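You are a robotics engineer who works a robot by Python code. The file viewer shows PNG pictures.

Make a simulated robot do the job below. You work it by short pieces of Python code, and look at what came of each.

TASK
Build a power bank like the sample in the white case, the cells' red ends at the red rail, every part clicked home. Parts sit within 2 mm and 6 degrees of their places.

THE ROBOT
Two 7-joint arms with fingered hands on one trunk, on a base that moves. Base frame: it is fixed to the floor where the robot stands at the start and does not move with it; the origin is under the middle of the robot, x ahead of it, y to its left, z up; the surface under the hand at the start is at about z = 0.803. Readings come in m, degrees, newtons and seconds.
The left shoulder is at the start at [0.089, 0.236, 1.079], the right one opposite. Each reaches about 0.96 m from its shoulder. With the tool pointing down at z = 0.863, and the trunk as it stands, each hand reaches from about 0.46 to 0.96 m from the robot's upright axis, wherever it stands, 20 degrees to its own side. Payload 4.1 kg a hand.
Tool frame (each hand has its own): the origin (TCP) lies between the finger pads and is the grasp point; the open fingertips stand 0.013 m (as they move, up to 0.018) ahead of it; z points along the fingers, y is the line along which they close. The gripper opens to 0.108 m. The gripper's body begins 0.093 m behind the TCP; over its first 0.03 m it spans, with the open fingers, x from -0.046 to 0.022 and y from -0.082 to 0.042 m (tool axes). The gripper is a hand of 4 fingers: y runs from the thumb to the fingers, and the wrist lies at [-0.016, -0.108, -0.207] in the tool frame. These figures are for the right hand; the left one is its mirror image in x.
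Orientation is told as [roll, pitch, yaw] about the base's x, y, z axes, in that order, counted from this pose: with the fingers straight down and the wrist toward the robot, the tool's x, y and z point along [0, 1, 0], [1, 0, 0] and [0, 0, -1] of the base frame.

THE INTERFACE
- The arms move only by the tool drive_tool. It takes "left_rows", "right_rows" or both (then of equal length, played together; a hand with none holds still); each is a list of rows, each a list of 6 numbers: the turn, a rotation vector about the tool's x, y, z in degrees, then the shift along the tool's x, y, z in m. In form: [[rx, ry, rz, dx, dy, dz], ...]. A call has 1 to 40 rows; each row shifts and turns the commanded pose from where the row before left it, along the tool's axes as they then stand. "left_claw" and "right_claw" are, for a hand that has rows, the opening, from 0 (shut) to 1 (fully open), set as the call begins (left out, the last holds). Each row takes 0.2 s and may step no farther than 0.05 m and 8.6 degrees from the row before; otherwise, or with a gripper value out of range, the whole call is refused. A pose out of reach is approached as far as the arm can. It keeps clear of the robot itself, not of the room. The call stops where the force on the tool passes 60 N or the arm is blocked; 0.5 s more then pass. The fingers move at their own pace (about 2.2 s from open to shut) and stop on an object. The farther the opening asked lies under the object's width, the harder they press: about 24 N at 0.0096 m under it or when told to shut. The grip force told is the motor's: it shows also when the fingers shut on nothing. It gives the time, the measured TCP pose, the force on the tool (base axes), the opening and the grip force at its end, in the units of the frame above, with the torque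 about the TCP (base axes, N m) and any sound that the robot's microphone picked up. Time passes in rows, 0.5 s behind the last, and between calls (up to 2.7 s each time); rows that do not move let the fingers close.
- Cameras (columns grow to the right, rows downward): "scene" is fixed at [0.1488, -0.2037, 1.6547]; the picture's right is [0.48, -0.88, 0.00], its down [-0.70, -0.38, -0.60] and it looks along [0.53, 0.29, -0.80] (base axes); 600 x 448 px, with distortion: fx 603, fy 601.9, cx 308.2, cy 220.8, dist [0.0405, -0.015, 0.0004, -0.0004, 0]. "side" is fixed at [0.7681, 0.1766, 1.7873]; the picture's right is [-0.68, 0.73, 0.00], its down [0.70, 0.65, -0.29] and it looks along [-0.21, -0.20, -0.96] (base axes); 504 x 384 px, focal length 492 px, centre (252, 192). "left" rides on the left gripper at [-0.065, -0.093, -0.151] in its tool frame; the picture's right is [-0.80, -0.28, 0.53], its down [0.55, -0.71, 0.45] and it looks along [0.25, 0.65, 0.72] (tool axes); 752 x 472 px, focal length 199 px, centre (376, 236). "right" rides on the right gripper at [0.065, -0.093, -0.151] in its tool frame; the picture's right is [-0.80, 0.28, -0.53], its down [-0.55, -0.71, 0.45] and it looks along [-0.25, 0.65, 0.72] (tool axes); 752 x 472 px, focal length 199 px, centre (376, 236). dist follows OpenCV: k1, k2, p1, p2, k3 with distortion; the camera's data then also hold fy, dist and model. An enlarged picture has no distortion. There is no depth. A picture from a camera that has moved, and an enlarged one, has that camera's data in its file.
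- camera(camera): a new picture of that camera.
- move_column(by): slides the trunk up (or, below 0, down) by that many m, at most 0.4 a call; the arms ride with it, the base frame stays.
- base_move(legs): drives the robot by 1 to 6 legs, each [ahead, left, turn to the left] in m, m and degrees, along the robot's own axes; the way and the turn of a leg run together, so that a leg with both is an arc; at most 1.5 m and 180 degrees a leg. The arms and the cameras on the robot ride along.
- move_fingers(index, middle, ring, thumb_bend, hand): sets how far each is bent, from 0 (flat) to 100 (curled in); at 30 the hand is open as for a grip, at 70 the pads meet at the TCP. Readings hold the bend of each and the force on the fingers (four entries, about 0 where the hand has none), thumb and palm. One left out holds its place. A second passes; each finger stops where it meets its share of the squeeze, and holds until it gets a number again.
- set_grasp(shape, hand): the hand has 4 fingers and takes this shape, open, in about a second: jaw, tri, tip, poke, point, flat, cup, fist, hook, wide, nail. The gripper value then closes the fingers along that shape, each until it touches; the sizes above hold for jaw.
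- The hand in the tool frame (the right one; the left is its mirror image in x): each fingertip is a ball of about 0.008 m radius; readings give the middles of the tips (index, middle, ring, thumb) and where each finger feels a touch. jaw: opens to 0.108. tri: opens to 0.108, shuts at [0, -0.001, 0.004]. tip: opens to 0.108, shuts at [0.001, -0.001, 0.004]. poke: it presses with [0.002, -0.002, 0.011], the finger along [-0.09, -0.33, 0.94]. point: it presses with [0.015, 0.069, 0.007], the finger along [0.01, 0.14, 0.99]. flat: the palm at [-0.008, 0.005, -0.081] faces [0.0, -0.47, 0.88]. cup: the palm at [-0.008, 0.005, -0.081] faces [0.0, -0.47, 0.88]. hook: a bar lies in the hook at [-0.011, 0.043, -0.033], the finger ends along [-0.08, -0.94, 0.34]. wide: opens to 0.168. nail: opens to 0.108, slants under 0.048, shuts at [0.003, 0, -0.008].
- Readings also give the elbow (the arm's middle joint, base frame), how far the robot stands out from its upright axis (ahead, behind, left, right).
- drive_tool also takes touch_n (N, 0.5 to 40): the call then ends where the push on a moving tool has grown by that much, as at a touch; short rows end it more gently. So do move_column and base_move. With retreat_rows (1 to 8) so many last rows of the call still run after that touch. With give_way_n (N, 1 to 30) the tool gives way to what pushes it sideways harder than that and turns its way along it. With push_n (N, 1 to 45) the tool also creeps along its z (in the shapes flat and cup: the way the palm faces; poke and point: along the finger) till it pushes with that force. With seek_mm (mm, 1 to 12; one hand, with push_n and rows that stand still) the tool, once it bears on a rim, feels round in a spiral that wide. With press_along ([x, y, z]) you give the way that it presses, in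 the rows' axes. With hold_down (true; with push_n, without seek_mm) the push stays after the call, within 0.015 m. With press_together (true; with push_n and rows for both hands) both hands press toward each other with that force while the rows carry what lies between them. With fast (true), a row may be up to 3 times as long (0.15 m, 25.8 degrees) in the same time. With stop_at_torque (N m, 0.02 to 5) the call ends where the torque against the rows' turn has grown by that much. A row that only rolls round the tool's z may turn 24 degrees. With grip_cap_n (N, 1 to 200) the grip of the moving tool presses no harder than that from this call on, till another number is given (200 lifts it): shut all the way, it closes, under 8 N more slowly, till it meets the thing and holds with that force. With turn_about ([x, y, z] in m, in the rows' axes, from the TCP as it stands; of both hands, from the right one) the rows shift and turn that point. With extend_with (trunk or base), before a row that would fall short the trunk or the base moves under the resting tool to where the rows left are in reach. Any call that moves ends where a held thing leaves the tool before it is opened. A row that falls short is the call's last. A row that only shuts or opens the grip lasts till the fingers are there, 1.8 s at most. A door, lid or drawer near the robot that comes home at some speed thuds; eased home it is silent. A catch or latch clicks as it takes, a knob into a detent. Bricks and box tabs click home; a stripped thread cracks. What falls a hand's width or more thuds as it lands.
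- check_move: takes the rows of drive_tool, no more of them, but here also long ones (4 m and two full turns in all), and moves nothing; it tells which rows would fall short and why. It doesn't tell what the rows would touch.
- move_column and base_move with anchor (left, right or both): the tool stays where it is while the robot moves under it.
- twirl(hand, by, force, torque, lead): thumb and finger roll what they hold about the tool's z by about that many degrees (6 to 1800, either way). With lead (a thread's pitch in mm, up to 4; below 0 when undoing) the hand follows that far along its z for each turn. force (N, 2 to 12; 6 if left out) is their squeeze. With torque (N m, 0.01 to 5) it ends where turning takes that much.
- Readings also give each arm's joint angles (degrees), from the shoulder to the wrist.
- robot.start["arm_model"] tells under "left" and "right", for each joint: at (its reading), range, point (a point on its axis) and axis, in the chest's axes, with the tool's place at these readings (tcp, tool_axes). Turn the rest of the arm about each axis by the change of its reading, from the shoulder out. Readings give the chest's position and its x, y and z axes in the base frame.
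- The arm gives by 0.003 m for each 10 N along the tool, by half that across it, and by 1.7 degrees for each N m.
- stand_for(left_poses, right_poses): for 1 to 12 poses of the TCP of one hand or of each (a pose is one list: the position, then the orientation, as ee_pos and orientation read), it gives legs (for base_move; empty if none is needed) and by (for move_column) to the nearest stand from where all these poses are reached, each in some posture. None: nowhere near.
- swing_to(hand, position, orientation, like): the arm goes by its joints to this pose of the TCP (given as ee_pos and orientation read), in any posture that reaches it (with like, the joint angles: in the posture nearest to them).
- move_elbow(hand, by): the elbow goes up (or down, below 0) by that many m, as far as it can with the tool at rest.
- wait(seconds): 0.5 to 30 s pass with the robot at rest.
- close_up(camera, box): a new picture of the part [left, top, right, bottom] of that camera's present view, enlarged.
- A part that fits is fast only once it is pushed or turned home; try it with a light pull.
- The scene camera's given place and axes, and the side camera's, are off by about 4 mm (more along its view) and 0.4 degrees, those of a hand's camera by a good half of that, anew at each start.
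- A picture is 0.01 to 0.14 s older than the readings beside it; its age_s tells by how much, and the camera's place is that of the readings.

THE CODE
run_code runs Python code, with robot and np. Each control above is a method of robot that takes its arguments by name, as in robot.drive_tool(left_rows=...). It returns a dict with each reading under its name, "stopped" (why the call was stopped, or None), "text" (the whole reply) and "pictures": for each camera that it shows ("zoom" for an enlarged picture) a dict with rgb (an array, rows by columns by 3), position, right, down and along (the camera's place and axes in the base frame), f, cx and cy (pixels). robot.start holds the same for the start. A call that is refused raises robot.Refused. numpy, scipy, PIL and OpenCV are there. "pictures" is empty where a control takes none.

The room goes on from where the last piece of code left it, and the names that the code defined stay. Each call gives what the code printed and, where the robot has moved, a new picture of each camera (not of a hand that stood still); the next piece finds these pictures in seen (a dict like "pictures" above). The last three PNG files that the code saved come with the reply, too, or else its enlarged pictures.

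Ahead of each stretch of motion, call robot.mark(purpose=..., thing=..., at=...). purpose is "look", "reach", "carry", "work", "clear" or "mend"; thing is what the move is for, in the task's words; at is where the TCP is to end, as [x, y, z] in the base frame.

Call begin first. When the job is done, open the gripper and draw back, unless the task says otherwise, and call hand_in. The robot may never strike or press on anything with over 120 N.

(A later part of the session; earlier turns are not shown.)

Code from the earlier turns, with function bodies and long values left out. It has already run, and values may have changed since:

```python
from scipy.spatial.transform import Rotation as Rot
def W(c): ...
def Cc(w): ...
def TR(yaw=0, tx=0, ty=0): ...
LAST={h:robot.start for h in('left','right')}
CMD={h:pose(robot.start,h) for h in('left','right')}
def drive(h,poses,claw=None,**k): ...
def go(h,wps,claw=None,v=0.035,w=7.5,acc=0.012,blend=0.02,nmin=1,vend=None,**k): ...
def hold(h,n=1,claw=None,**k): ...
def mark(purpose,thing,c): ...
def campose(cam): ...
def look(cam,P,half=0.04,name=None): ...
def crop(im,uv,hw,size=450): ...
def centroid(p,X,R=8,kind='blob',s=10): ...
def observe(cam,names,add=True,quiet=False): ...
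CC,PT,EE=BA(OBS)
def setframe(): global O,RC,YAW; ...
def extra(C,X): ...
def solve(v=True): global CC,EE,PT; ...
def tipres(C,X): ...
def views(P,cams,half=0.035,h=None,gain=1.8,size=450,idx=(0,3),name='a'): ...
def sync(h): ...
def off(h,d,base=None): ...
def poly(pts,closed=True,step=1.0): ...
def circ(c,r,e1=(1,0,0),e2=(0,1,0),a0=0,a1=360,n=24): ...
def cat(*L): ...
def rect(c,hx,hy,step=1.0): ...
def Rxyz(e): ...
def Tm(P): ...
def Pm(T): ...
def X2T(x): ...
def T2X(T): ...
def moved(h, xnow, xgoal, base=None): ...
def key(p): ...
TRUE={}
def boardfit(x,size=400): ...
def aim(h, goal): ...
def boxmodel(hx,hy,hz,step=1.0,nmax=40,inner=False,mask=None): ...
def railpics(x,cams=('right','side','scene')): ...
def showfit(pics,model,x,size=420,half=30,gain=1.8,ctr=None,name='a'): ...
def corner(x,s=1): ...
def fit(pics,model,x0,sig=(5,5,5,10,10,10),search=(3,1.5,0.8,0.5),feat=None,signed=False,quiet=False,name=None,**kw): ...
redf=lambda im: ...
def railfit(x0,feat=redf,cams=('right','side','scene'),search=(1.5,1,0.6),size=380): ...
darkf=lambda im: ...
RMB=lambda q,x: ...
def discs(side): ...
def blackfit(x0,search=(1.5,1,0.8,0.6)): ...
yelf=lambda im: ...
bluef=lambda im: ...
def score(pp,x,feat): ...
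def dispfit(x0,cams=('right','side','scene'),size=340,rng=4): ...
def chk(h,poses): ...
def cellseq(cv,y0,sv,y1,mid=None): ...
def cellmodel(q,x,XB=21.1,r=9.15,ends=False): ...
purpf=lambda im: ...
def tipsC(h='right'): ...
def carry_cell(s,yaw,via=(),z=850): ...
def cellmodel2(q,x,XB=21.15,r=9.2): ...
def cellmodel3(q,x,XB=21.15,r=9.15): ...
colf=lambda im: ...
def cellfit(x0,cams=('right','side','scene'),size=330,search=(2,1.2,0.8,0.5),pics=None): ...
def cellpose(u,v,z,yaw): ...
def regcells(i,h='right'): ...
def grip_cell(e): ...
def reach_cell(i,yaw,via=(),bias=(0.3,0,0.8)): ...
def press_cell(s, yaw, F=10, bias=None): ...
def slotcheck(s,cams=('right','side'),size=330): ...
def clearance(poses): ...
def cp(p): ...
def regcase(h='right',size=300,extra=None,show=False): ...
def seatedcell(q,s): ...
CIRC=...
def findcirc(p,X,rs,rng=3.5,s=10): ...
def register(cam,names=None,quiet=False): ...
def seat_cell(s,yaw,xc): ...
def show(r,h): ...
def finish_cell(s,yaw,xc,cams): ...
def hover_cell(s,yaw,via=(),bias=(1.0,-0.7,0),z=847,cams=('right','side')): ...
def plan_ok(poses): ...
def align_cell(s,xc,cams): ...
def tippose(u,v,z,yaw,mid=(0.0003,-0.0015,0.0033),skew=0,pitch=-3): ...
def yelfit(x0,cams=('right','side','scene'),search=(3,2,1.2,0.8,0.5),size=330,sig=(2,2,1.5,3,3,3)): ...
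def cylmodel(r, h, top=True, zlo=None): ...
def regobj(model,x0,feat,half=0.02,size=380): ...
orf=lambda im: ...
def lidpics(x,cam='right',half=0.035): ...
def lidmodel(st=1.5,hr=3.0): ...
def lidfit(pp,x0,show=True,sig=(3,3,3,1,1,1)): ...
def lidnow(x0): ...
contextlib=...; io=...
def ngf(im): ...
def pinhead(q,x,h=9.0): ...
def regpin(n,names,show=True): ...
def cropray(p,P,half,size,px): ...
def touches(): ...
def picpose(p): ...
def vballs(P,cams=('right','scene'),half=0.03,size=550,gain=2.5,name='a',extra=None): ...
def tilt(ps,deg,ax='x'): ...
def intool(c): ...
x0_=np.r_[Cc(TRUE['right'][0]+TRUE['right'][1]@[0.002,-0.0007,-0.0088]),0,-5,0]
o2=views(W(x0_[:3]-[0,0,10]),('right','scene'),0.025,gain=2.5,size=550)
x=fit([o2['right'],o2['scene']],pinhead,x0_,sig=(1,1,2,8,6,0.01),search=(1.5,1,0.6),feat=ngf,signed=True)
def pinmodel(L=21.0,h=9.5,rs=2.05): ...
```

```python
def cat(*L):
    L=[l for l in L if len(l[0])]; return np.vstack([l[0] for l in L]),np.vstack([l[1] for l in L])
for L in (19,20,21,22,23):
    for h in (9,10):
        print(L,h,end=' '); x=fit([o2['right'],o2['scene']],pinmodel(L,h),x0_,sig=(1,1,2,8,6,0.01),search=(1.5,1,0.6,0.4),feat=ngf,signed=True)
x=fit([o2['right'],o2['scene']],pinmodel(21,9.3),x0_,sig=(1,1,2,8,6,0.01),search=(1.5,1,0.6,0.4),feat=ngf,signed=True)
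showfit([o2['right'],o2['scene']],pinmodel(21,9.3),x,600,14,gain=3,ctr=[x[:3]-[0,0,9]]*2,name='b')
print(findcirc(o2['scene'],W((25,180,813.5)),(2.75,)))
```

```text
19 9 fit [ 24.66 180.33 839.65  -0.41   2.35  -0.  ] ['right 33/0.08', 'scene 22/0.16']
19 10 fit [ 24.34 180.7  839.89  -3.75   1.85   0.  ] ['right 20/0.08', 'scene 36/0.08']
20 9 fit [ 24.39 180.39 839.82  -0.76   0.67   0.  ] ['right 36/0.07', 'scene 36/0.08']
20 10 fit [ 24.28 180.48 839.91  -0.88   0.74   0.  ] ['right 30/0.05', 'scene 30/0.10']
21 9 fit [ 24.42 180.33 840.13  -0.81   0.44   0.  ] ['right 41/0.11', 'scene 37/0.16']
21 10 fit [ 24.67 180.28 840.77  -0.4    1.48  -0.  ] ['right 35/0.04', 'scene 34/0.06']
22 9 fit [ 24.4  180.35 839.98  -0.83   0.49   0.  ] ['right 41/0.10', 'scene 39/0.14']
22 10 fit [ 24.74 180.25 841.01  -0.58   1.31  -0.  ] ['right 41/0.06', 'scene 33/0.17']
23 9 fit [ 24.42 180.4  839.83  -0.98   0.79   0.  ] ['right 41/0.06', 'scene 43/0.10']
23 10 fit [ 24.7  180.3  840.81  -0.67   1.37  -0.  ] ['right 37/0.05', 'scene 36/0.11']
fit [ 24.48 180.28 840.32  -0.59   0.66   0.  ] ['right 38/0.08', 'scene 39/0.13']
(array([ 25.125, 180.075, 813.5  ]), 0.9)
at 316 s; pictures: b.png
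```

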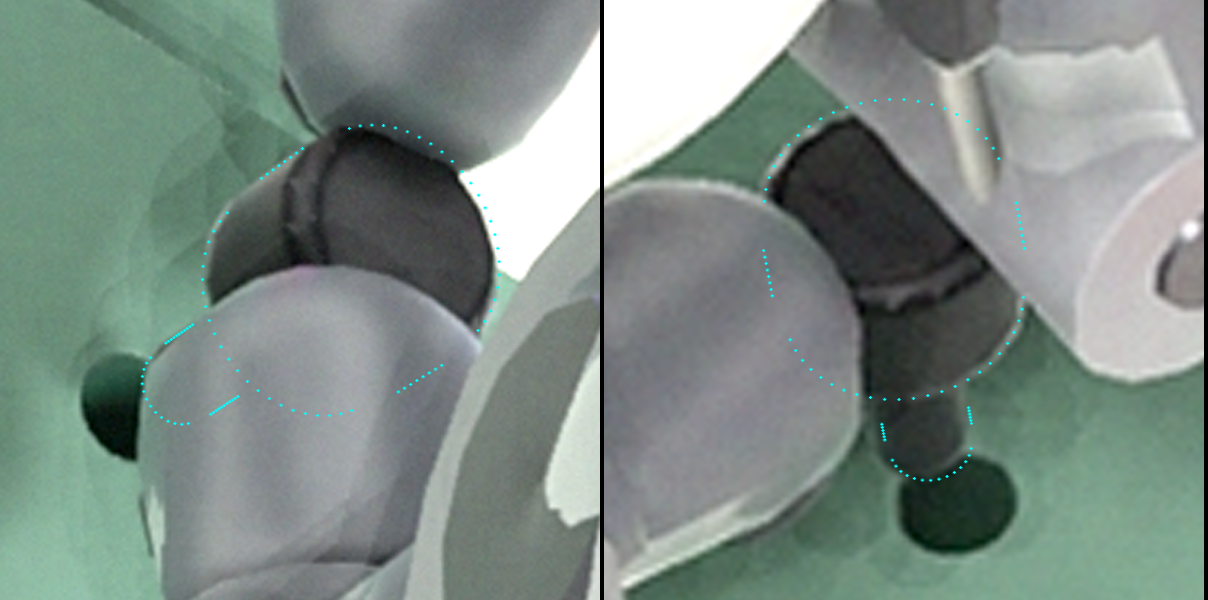

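```python
PM=pinmodel(21,9.3)
HOLE={'FL':(37,109),'NL':(-37,109),'FR':(37,-109),'NR':(-37,-109)}
xp=x.copy(); PREL=np.linalg.inv(Tm(TRUE['right']))@X2T(xp)
def tipof(x): return x[:3]+Rxyz(x[3:])@[0,0,-21]
d=np.array([37,109,834.8])-tipof(xp); a=off('right',d); print(d)
r=go('right',[off('right',(0,0,d[2]+5)),off('right',(0,0,5),a),a],v=0.02,acc=0.006,blend=0.012)
print(touches())
def pinnow(names,cams=('right','scene'),show=True):
    register('right',names=names)
    x0=T2X(Tm(TRUE['right'])@PREL); print('pred',np.round(x0,2),'tip',np.round(tipof(x0),2))
    pp=[look(c,W(x0[:3]-[0,0,12]),0.022) for c in cams]
    x=fit(pp,PM,x0,sig=(0.5,0.5,0.5,2,1.5,0.01),search=(1,0.6,0.4),feat=None)
    print('tip',np.round(tipof(x),2))
    if show: showfit(pp,PM,x,550,18,gain=2,ctr=[x[:3]-[0,0,13]]*len(pp),name='a')
    return x0,x
x0p,xp=pinnow(['dNL','dFL','dNR','s1','s2','s3'])
```

```text
[ 12.75982128 -71.06533817  15.4730527 ]
t=318.2 [ 39.4 106.7 847.5] [ 0.2  0.  -2.2] err [ 1.9  0.1 -0.9] F [1.2 0.8 0.1] w 0.0081 g 3.6 [2.2, 0.0, 0.0, 0.0, 2.2] |  []
['right_touch: [[0.0018, 0.0068, -0.007], -, -, [0.0009, -0.0057, -0.0081]]']
reg dNL s1 s2 s3 drop [] rms 0.30 true [ 39.  106.5 847.7] [ 0.1  0.2 -1.9] true-read [-0.36 -0.27  0.15] pic-read [ 0.88 -1.22  0.4 ]
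pred [ 38.3  108.66 856.28  -0.49   0.84   0.02] tip [ 37.99 108.47 835.29]
fit [ 37.63 108.76 856.55  -0.    -0.28   0.02] ['right 49/0.13', 'scene 35/0.14']
tip [ 37.73 108.76 835.55]
at 318 s; pictures: scene, right, side, a.png
```

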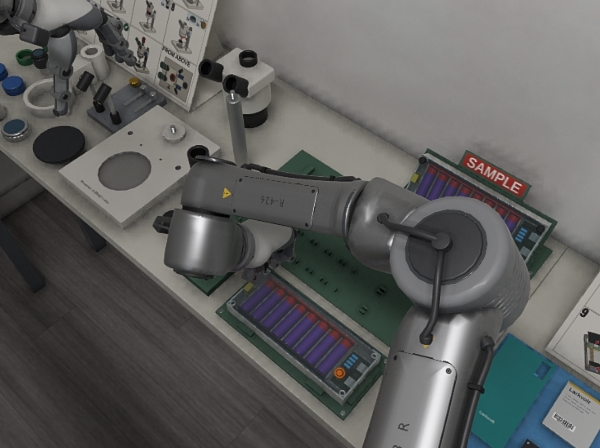

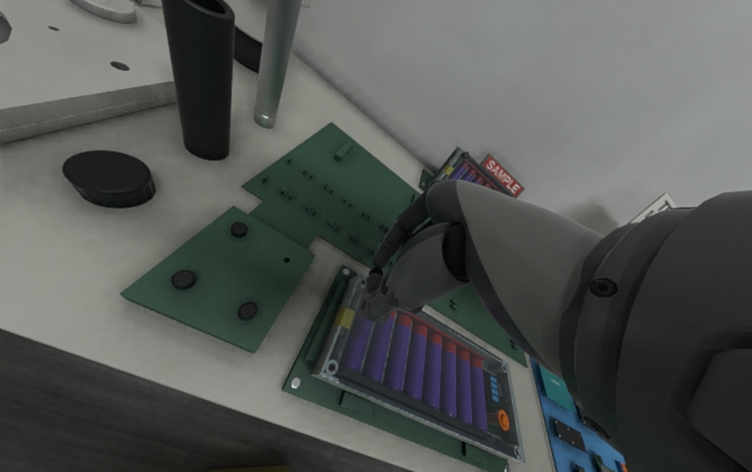

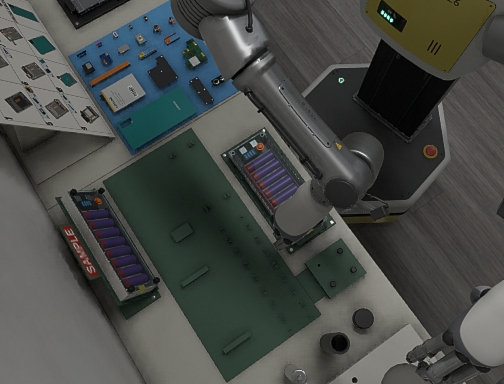

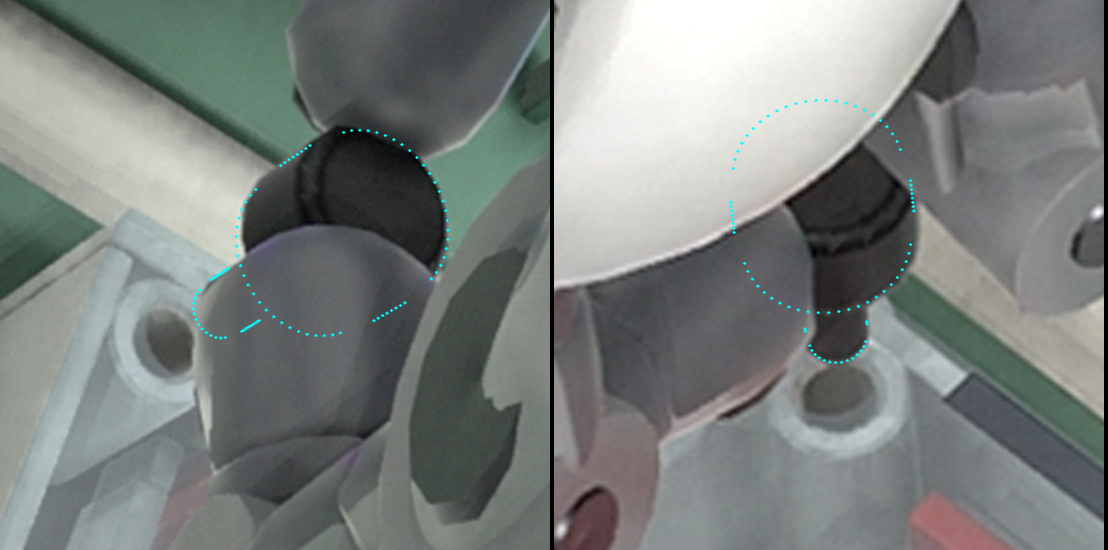

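```python
t=(tipof(xp)*0.7+tipof(x0p)*0.3); a=off('right',(37-t[0],109-t[1],-0.7))
mark('work','pin',Cc(a[0])-[0,0,13])
r=drive('right',[a]+[off('right',(0,0,-z),a) for z in (1,2.3,3.8,5.5,7.5,9.5,11.3,12.8,14,15)],touch_n=2.2)
print(touches(),'snap' in r['text'])
x0p,xp=pinnow(['dNL','dFL','dNR','s1','s2','s3'])
```

```text
t=321.1 [ 36.7 107.4 831.7] [ 0.2  0.  -2.2] err [-0.   0.4 -1. ] F [0.7 0.2 1.5] w 0.0084 g 2.7 [3.4, 0.1, 0.0, 0.0, 2.5] | stopped in row 11 (right hand): the force on the tool changed by as much as was asked; the []
['right_touch: [[0.0003, 0.0058, -0.0081], -, -, [-0.0007, -0.0055, -0.0076]]'] False
reg dNL s1 s2 drop [] rms 0.34 true [ 37.5 107.7 832.8] [ 0.1  0.1 -2. ] true-read [0.87 0.37 1.02] pic-read [ 2.12 -0.66  1.04]
pred [ 36.82 109.92 841.35  -0.57   0.79   0.03] tip [ 36.53 109.71 820.35]
fit [ 37.24 109.09 841.76   1.55   2.77   0.03] ['right 44/0.10', 'scene 30/0.09']
tip [ 36.23 109.66 820.79]
at 321 s; pictures: scene, right, side, a.png
```

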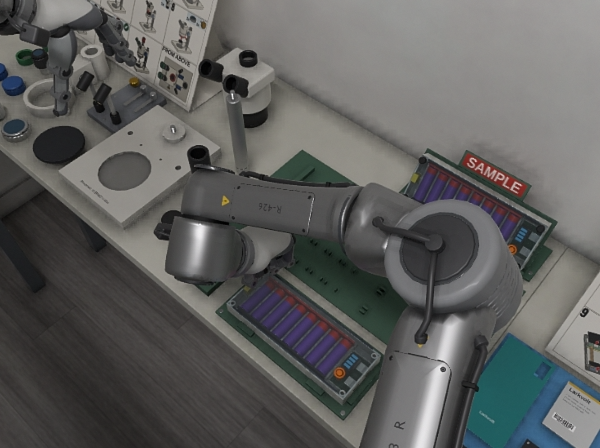

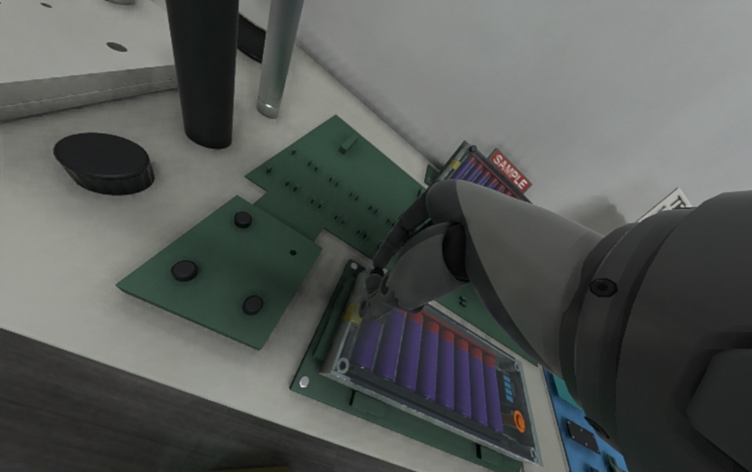

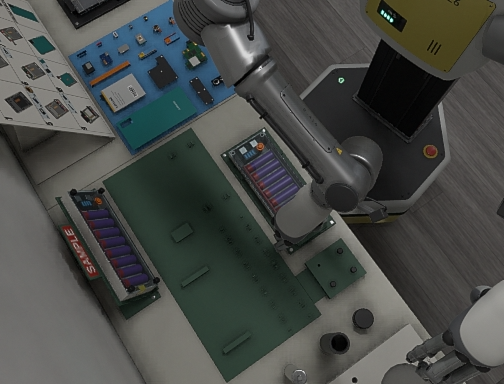

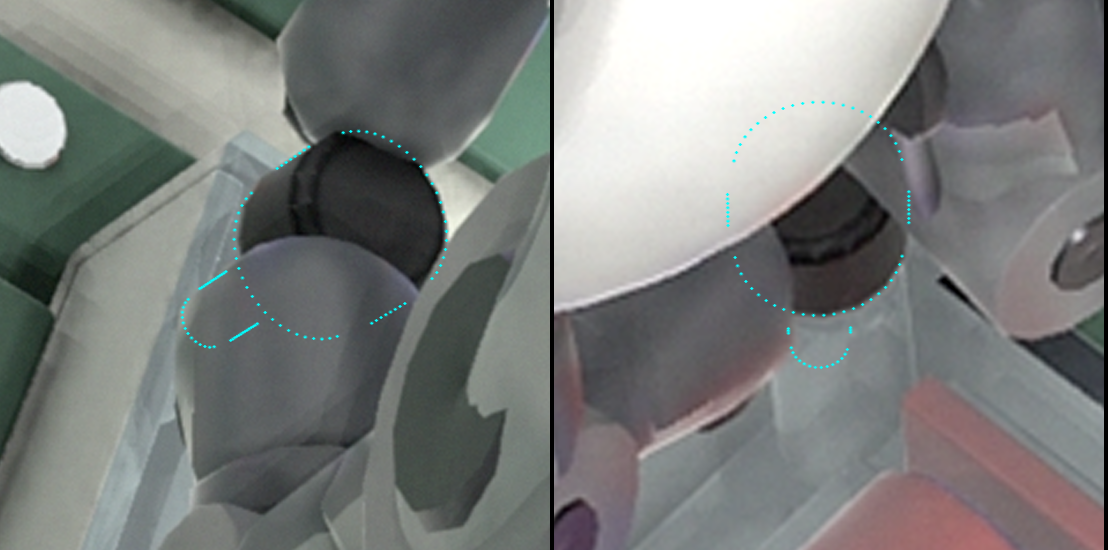

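```python
def press_pin(k,F=12):
    hu,hv=HOLE[k]; T=Cc(TRUE['right'][0])
    mark('work','pin',(hu-1,hv-3,842.5))
    d=np.array([hu-1.0-T[0],hv-3.0-T[1],846.5-T[2]])
    r=drive('right',[off('right',(0,0,0.3)),off('right',(0,0,3)),off('right',(d[0]*0.3,d[1]*0.3,d[2]-4)),off('right',d)],claw=0.16,grip_cap_n=10)
    r=drive('right',[CMD['right'],off('right',(0,0,-0.3))]+[off('right',(0,0,-z)) for z in np.arange(1.2,12,1.2)],claw=0.02,touch_n=F)
    print(touches()); return 'snap' in r['text']
print(press_pin('FL'))
print(LAST['right']['text'][-300:])
register('right',names=['dNL','dFL','dNR','s1','s2','s3'])
o2=views(W((37,109,838)),('right','scene'),0.025,gain=2.0,size=550)
```

```text
t=323.2 [ 36.6 107.  846.4] [ 0.2  0.  -2.2] err [1.5 1.4 1. ] F [-0.4  0.3 -1. ] w 0.017 g 0.0 [0.0, 0.1, 0.0, 0.1, 0.0] |  []
t=326.9 [ 36.9 106.  841. ] [ 0.1  0.1 -2.2] err [1.8 0.3 7.6] F [2.1 0.4 5.2] w 0.0004 g 0.0 [1.7, 0.1, 0.0, 0.0, 4.5] | stopped in row 12 (right hand): the force on the tool changed by as much as was asked; the ['heard: snap']
['right_touch: [[0.0019, 0.005, 0.0007], -, -, [0.0042, -0.0039, 0.0006]]']
True
0.303]
chest position: [0.0044, 0.0021, 1.0672]
chest axes: [[1.0, 0.0, -0.0038], [0.0, 1.0, -0.0019], [0.0038, 0.0019, 1.0]]
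heard: snap
stopped in row 12 (right hand): the force on the tool changed by as much as was asked; the commanded pose now lies on the row's line, as far along as the tool got
reg dNL s1 s2 drop [] rms 0.35 true [ 37.6 106.3 841.3] [ 0.   0.2 -2.1] true-read [0.72 0.35 0.27] pic-read [1.54 0.59 0.82]
at 327 s; pictures: scene, right, side, a.png
```

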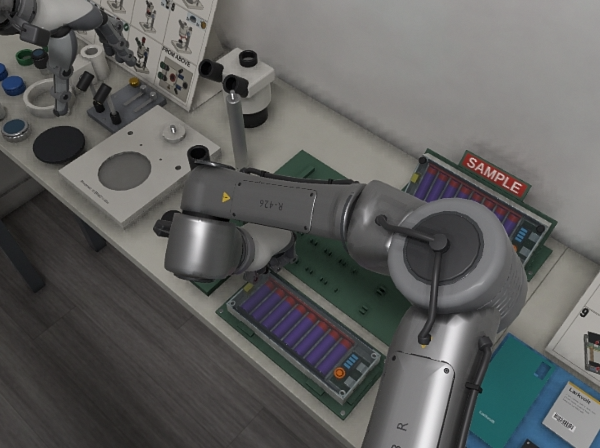

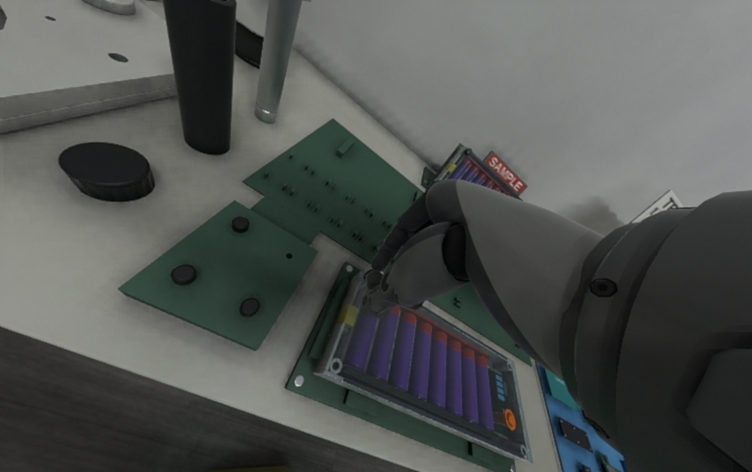

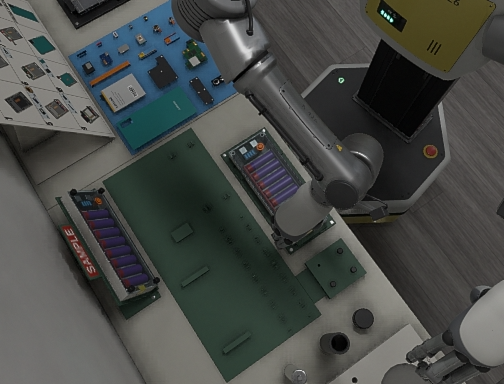

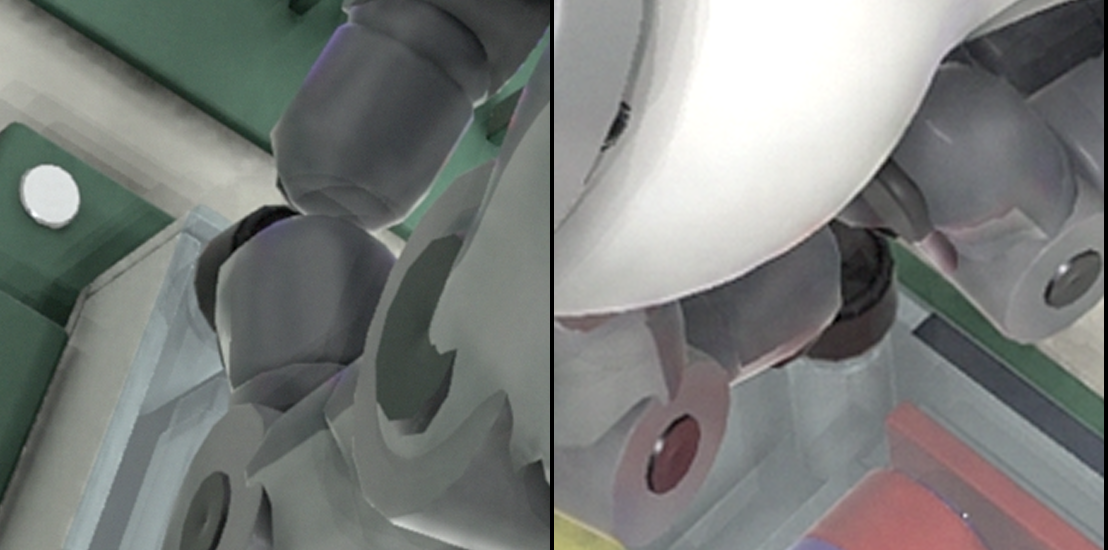

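```python
for n in ('s1','s2','s3'):
    pp=[look(c,PT[n],0.02) for c in ('side','scene')]
    x=fit(pp,pinhead,np.r_[Cc(PT[n]),0,0,0],sig=(1,1,0.01,.01,.01,0.01),search=(1.5,1,0.6),feat=ngf,signed=True)
    c,qq=findcirc(pp[0],PT[n],(4.5,)); print(n,np.round(c,2),qq)
    if qq>0.75: PT[n]=W(c)
PT['h0']=W((25,180,813.5)); CIRC['h0']=(2.75,)
for n,(u,v) in dict(h1=(-25,180),h2=(-25,225),h3=(25,225)).items(): PT[n]=W((u,v,813.5)); CIRC[n]=(2.75,)
PT['kFL']=W((37,109,840.8)); CIRC['kFL']=(4.5,)
register('right',names=['dNL','dFL','dNR','s1','s2','s3','h0'])
```

```text
fit [-25.11 180.51 823.64   0.     0.     0.  ] ['side 27/0.44', 'scene 0/9.00']
s1 [-25.35 180.41 823.64] 1.0
fit [-24.58 225.01 823.61   0.     0.    -0.  ] ['side 27/0.41', 'scene 0/9.00']
s2 [-24.84 224.89 823.61] 1.0
fit [ 25.24 224.84 823.47  -0.     0.     0.  ] ['side 46/0.13', 'scene 0/9.00']
s3 [ 25.08 224.87 823.47] 1.0
reg dNL s1 s2 h0 drop [] rms 0.13 true [ 37.7 106.3 840.7] [-0.   0.2 -1.9] true-read [ 0.79  0.34 -0.36] pic-read [1.54 0.59 0.82]
at 327 s; pictures: 1368_zoom.png, 1369_zoom.png, 1370_zoom.png
```

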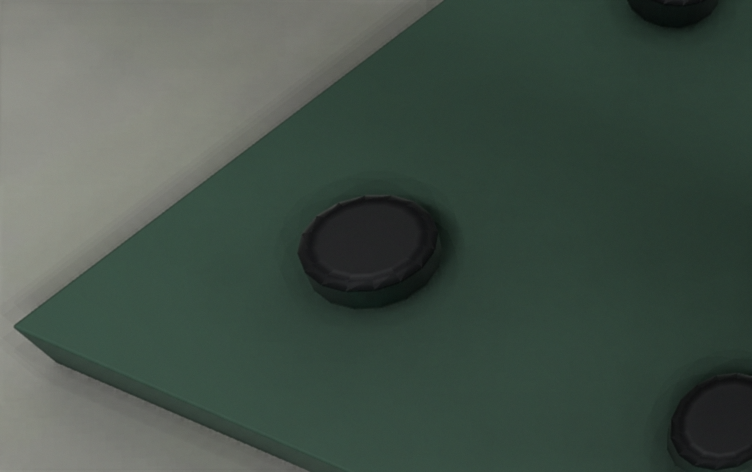

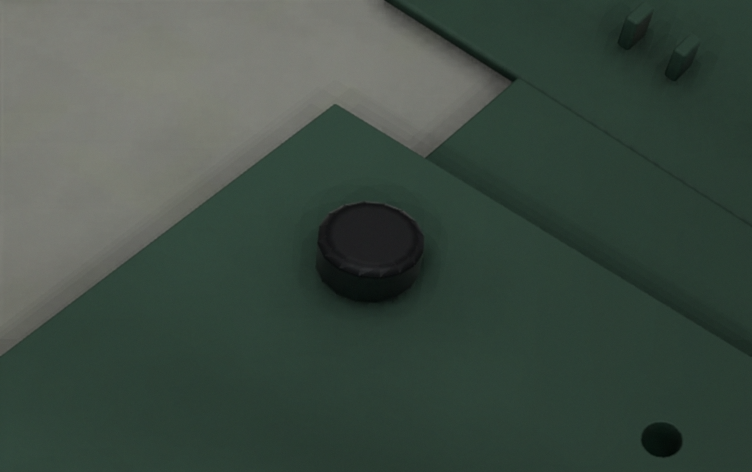

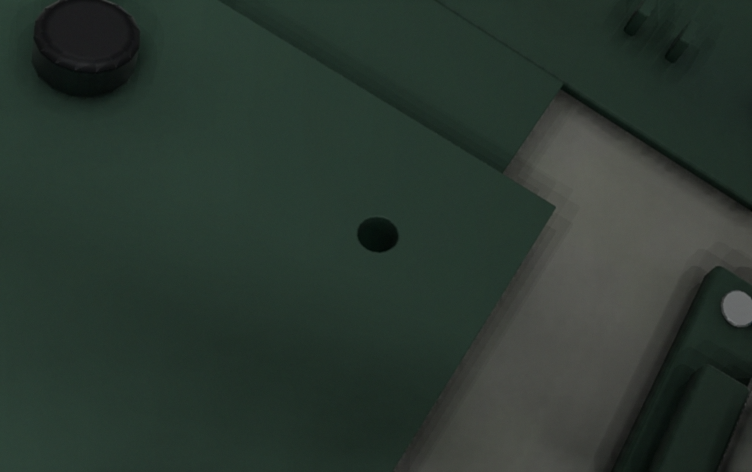

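```python
RN=TR(0)@Rot.from_euler('x',-2,degrees=True).as_matrix()
def to_pin(n,top=850):
    c=Cc(PT[n]); g=(W((c[0]+0.3,c[1]-1.6,818.0)),RN); a=aim('right',g)
    mark('reach','pin',(c[0]+0.3,c[1]-1.6,813.5))
    r=go('right',[off('right',(0,0,top-Cc(TRUE['right'][0])[2])),off('right',(0,0,top-818-6),a),off('right',(0,0,10),a),a],claw=0.2,v=0.03,acc=0.008,blend=[0.008,0.012,0.003],vend=0.003)
def see_pin(n,names):
    register('right',names=names)
    p=look('right',PT[n],0.02); x=fit([p],pinhead,np.r_[Cc(PT[n]),0,0,0],sig=(2,2,0.01,.01,.01,0.01),search=(2,1.5,1,0.6),feat=ngf,signed=True)
    c,qq=findcirc(p,PT[n],(4.5,)); print('circ',np.round(c,2),qq,'in tool',intool(x[:3]),intool(c))
    showfit([p],pinhead,x,450,20,gain=3,ctr=[x[:3]-[0,0,4]])
    return (x[:3]+c)/2 if qq>0.8 and np.linalg.norm(x[:3]-c)<1 else x[:3]
to_pin('s1')
c=see_pin('s1',['dNL','s2','s3','h0','dNR'])
```

```text
t=329.6 [-25.9 177.7 815.2] [ 0.2 -0.1 -2. ] err [-0.  -0.8 -3.1] F [ 0.4 -0.3 -0.3] w 0.0202 g 0.0 [0.0, 0.0, 0.1, 0.0, 0.0] |  []
reg dNL s3 drop [] rms 0.03 true [-26.8 178.  816.3] [-0.1  0.1 -2. ] true-read [-0.88  0.37  1.05] pic-read [-0.09 -0.35 -0.1 ]
fit [-25.51 180.67 823.64   0.    -0.    -0.  ] ['right 41/0.10']
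circ [-25.93 180.21 823.64] 0.475 in tool [ 2.64  1.5  -7.3 ] [ 2.18  1.09 -7.31]
at 330 s; pictures: scene, right, side, a.png
```

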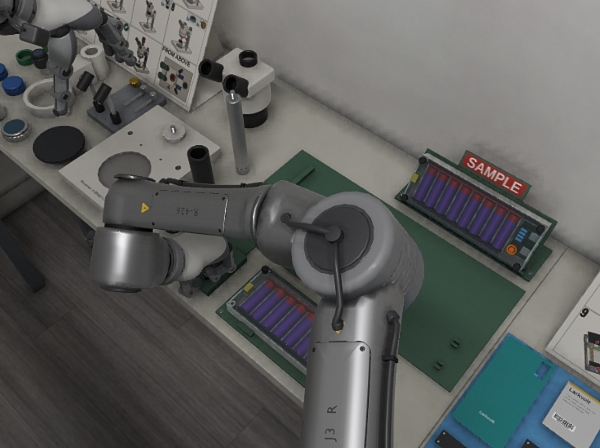

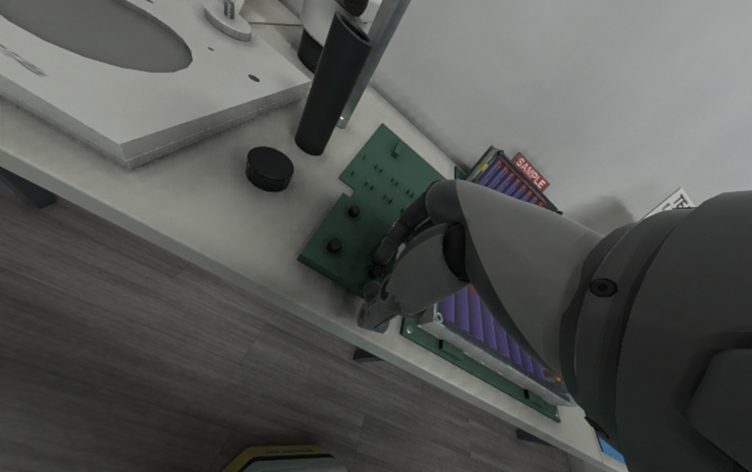

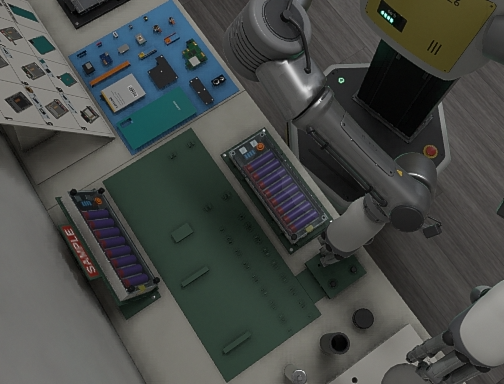

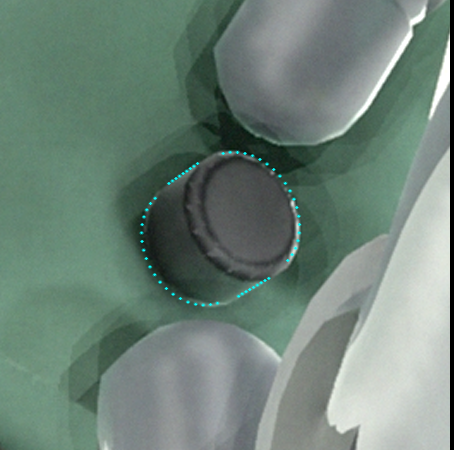

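```python
def grip_pin(c):
    e=intool(c); a=off('right',(e[1]+0.4,e[0]-1.9,-0.8))
    r=drive('right',[a,a,a],push_n=4)
    print(touches())
    r=hold('right',4,claw=0.0,grip_cap_n=5,push_n=4)
    print(touches()); print(np.round(np.array(LAST['right']['right_fingertips'])[[0,3]]*1000,1).tolist())
grip_pin(c)
register('right',names=['dNL','s2','s3','h0','dNR']); print(tipsC(),intool(c))
o2=views(PT['s1'],('right','scene'),0.025,gain=2.5,size=450)
```

```text
t=330.7 [-24.9 179.3 813.3] [ 0.2  0.  -2. ] err [-1.   0.1 -4.2] F [-0.9 -0.1  4.5] w 0.0221 g 0.1 [0.9, 0.0, 0.0, 0.0, 3.5] |  []
['right_touch: [[0.0062, 0.0158, 0.0017], -, -, [0.0055, -0.0153, 0.0006]]']
t=332.0 [-24.1 178.1 813.5] [ 0.1 -0.1 -2.2] err [ 0.8 -1.3  0.2] F [0.6 0.  3. ] w 0.0102 g 5.0 [5.1, 0.0, 0.0, 0.0, 4.0] |  []
['right_touch: [[0.0041, 0.0074, -0.0047], -, -, [0.0032, -0.0062, -0.0072]]']
[[2.7, 12.2, -8.6], [2.1, -11.0, -9.4]]
reg dNL s3 drop [] rms 0.03 true [-24.  177.9 813.8] [-0.2  0.1 -2.1] true-read [ 0.17 -0.16  0.29] pic-read [ 0.73 -1.42 -0.38]
[[-12.1 180.6 822.9]
 [-35.3 180.  822.8]] [ 2.76 -1.2  -9.86]
at 332 s; pictures: scene, right, side, a.png
```

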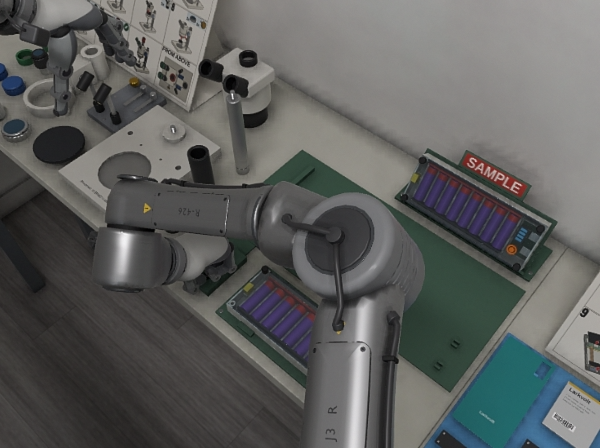

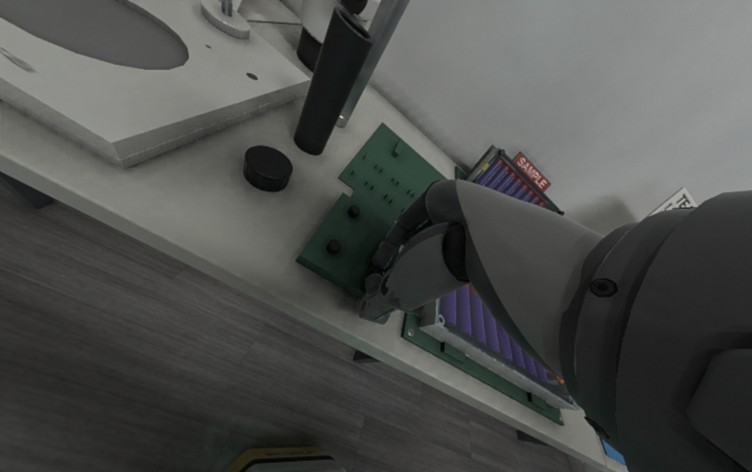

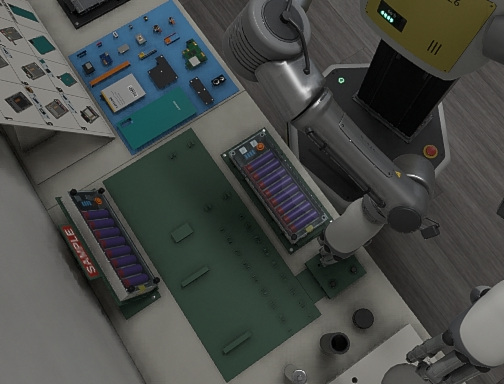

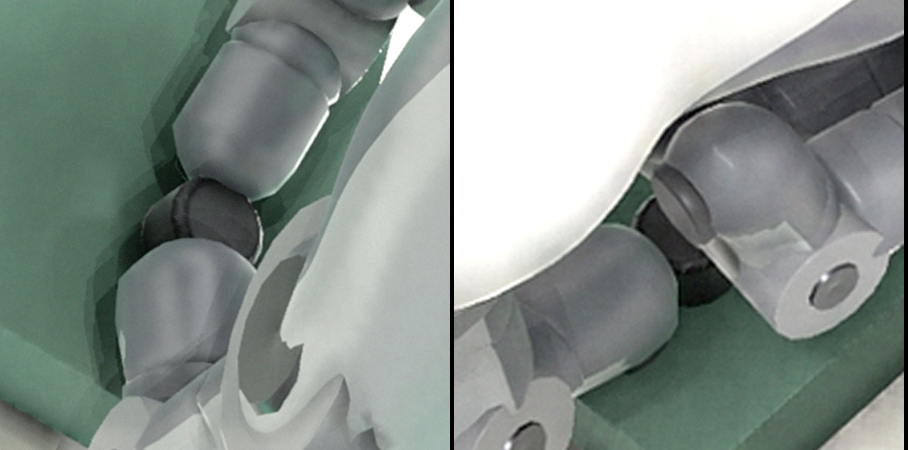

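```python
def tch():
    t=LAST['right'].get('right_touch'); 
    try: return np.array([t[0],t[3]],float)*1000
    except Exception: return None
def carry_pin(k,via=()):
    hu,hv=HOLE[k]; T=TRUE['right']; C0=CMD['right']
    mark('carry','pin',(hu+0.8,hv-2.2,833))
    r=drive('right',[off('right',(0,0,z)) for z in (2,5.5,10)])
    t=tch(); print(t, LAST['right']['right_finger forces'])
    if r['stopped'] or t is None or t[:,2].max()>-6.0: print('CHECK'); return False
    register('right',names=['dNL','dFL','s2','s3','h0','dNR'],quiet=True)
    x0=T2X(Tm(TRUE['right'])@PREL); d=np.array([hu,hv,835.0])-tipof(x0); a=off('right',d); print(np.round(d,1))
    r=go('right',[off('right',(0,0,d[2]+8)),off('right',(0,0,8),a),a],v=0.03,acc=0.007,blend=[0.008,0.008])
    print(tch()); return True
print(LAST['right'].get('right_touch'))
if carry_pin('NL'): x0p,xp=pinnow(['dNL','dFL','dNR','s2','s3','h0','h1','kFL'])
```

```text
[[0.0041, 0.0074, -0.0047], None, None, [0.0032, -0.0062, -0.0072]]
t=333.0 [-25.2 177.9 821.4] [ 0.1 -0.1 -2.1] err [-1.1 -0.1 -2.1] F [-0.5  0.2  0.2] w 0.0076 g 5.1 [4.1, 0.0, 0.0, 0.1, 4.2] |  []
[[ 1.4  6.2 -7.1]
 [ 1.9 -5.9 -6.8]] [4.1, 0.0, 0.0, 0.1, 4.2, 0.0]
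[-12.2 -70.4  25.9]
t=335.0 [-37.4 108.8 848. ] [ 0.1 -0.1 -2.1] err [-1.   1.1 -1.4] F [ 0.7 -0.2  0. ] w 0.0078 g 5.1 [3.9, 0.1, 0.0, 0.1, 4.0] |  []
[[ 2.2  5.6 -6.2]
 [ 2.4 -6.3 -8.3]]
reg dNL dNR h0 h1 drop ['dFL'] rms 0.02 true [-36.4 107.9 847.7] [-0.  -0.1 -2. ] true-read [ 0.93 -0.96 -0.32] pic-read [ 2.28 -1.12 -0.9 ]
pred [-37.18 110.11 856.3   -0.81   0.75  -0.07] tip [-37.45 109.82 835.3 ]
fit [-36.5  110.22 855.36  -1.13   3.63  -0.07] ['right 55/0.15', 'scene 21/0.34']
tip [-37.83 109.81 834.4 ]
at 335 s; pictures: scene, right, side, a.png
```

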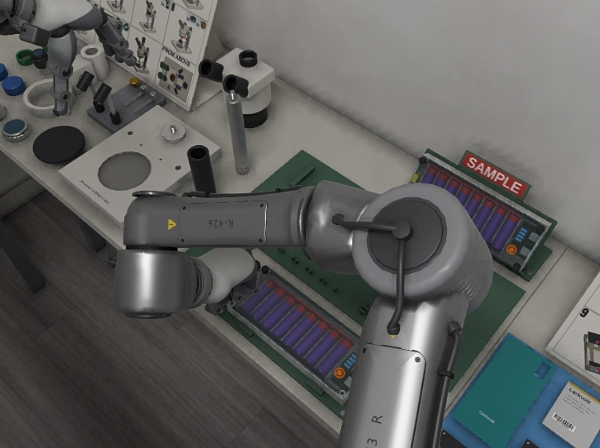

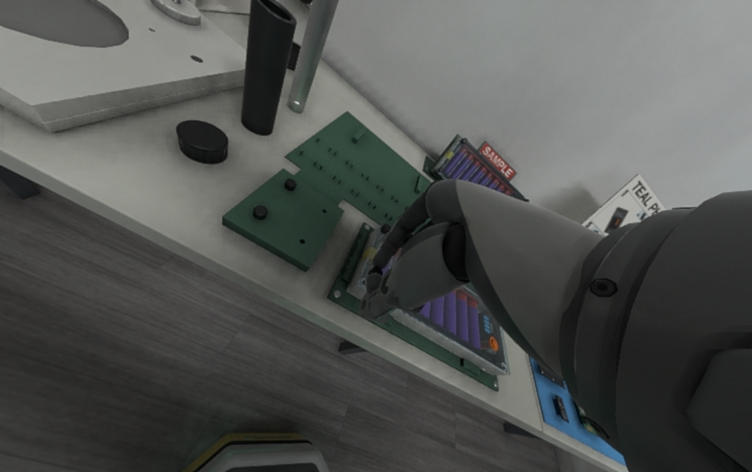

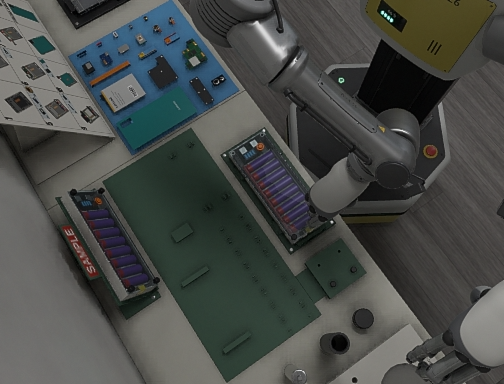

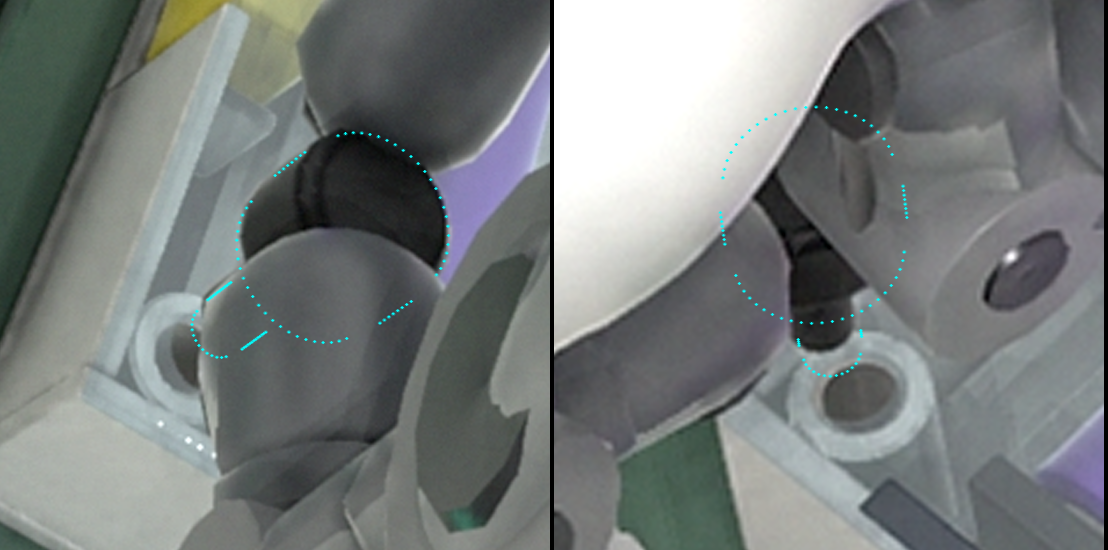

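```python
def blk(im): return -np.sqrt(np.minimum(im.mean(2),70))*25
def pinfit(x0,cams=('right','scene'),show=True):
    pp=[look(c,W(x0[:3]-[0,0,12]),0.022) for c in cams]; best=None
    for drx in (-5,0,5):
        for dry in (-4,0,4):
            s=io.StringIO(); xs=x0+[0,0,0,drx,dry,0]
            with contextlib.redirect_stdout(s): y=fit(pp,PM,xs,sig=(0.6,0.6,0.6,4,4,0.01),search=(1.2,0.8,0.5,0.4),feat=blk,signed=True)
            sc=sum(int(t) for t in re.findall(r' (\d+)/',s.getvalue()))
            if best is None or sc>best[0]: best=(sc,y,s.getvalue())
    x=best[1]; print(best[2],'tip',np.round(tipof(x),2))
    if show: showfit(pp,PM,x,550,18,gain=2,ctr=[x[:3]-[0,0,13]]*len(pp),name='a')
    return x
import re,io,contextlib
xp=pinfit(x0p)
```

```text
fit [-38.36 111.19 857.42  -1.77  -2.25  -0.07] ['right 51/0.12', 'scene 27/0.08']
 tip [-37.53 110.54 836.44]
at 335 s; pictures: a.png
```

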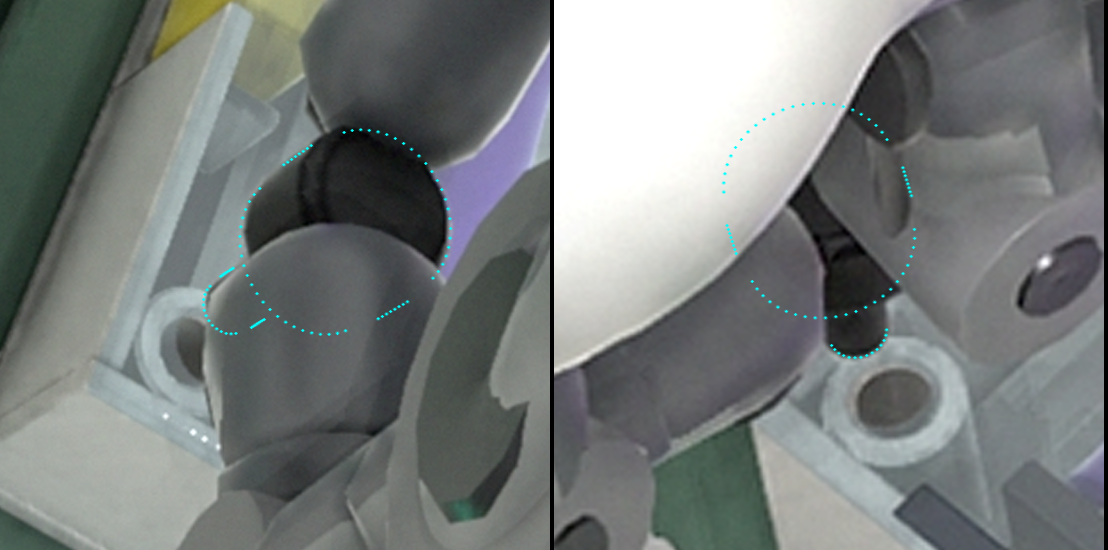

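```python
def insert_pin(k,x):
    hu,hv=HOLE[k]; t=tipof(x); a=off('right',(hu-t[0],hv-t[1],-min(1.5,t[2]-834.3)))
    z0=t[2]-min(1.5,t[2]-834.3); D=z0-820.6
    mark('work','pin',Cc(a[0])-[0,0,D])
    r=drive('right',[a]+[off('right',(0,0,-z),a) for z in (0.8,2.2,3.8,5.8,8,10.2,D-1.5,D)],touch_n=2.5)
    print(tch(),'snap' in r['text'])
    register('right',names=['dNL','dFL','dNR','dFR','s2','s3','h0','h1'])
    o=views(W((hu,hv,838)),('right','scene'),0.022,gain=2.0,size=450)
insert_pin('NL',xp)
```

```text
t=337.3 [-35.4 108.1 833.4] [ 0.1 -0.1 -2.1] err [ 0.5  1.9 -0.2] F [-0.7 -1.2  0.7] w 0.0082 g 4.6 [4.1, 0.0, 0.0, 0.1, 4.7] |  []
[[ 2.3  6.7 -7.1]
 [ 1.4 -6.5 -7.4]] False
reg dFL dNR h0 h1 drop [] rms 0.13 true [-36.1 107.2 833.3] [ 0.1 -0.1 -2.1] true-read [-0.76 -0.87 -0.12] pic-read [ 0.69 -0.72  0.64]
at 337 s; pictures: scene, right, side, a.png
```

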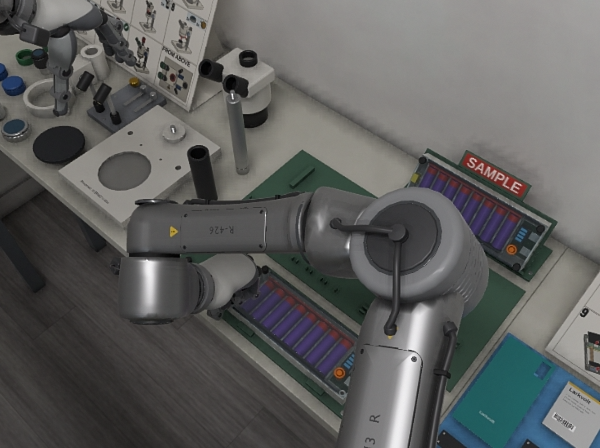

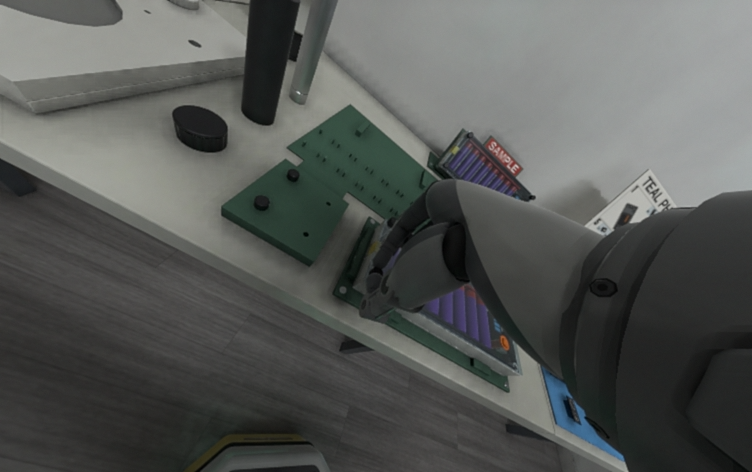

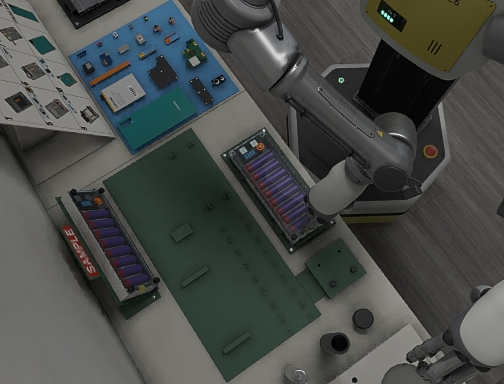

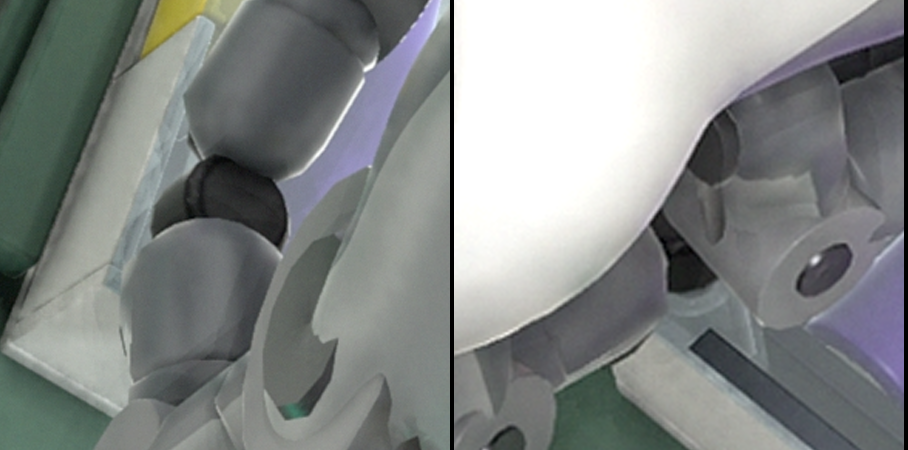

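```python
print(press_pin('NL'))
register('right',names=['dNL','dFL','dNR','s2','s3','h0','h1'])
o2=views(W((-37,109,838)),('right','scene'),0.025,gain=2.0,size=450)
```

```text
t=339.2 [-36.9 106.5 845.2] [-0.1 -0.1 -2.2] err [ 0.8  1.5 -1.5] F [ 0.5 -0.3  0.4] w 0.0168 g 0.1 [0.0, 0.0, 0.0, 0.1, 0.0] |  []
t=342.7 [-37.  106.5 841.3] [-0.   0.1 -2.4] err [0.7 1.5 6.6] F [-0.1  0.3  5.3] w 0.0 g 0.0 [4.9, 0.0, 0.1, 0.0, 0.0] | stopped in row 12 (right hand): the force on the tool changed by as much as was asked; the ['heard: snap']
['right_touch: [[0.004, 0.0045, 0.0014], -, -, -]']
True
reg dNL dNR h0 h1 drop ['dFL'] rms 0.04 true [-37.5 106.4 841.2] [-0.   0.1 -2.2] true-read [-0.43 -0.08 -0.14] pic-read [ 0.97 -0.16 -0.06]
at 343 s; pictures: scene, right, side, a.png
```

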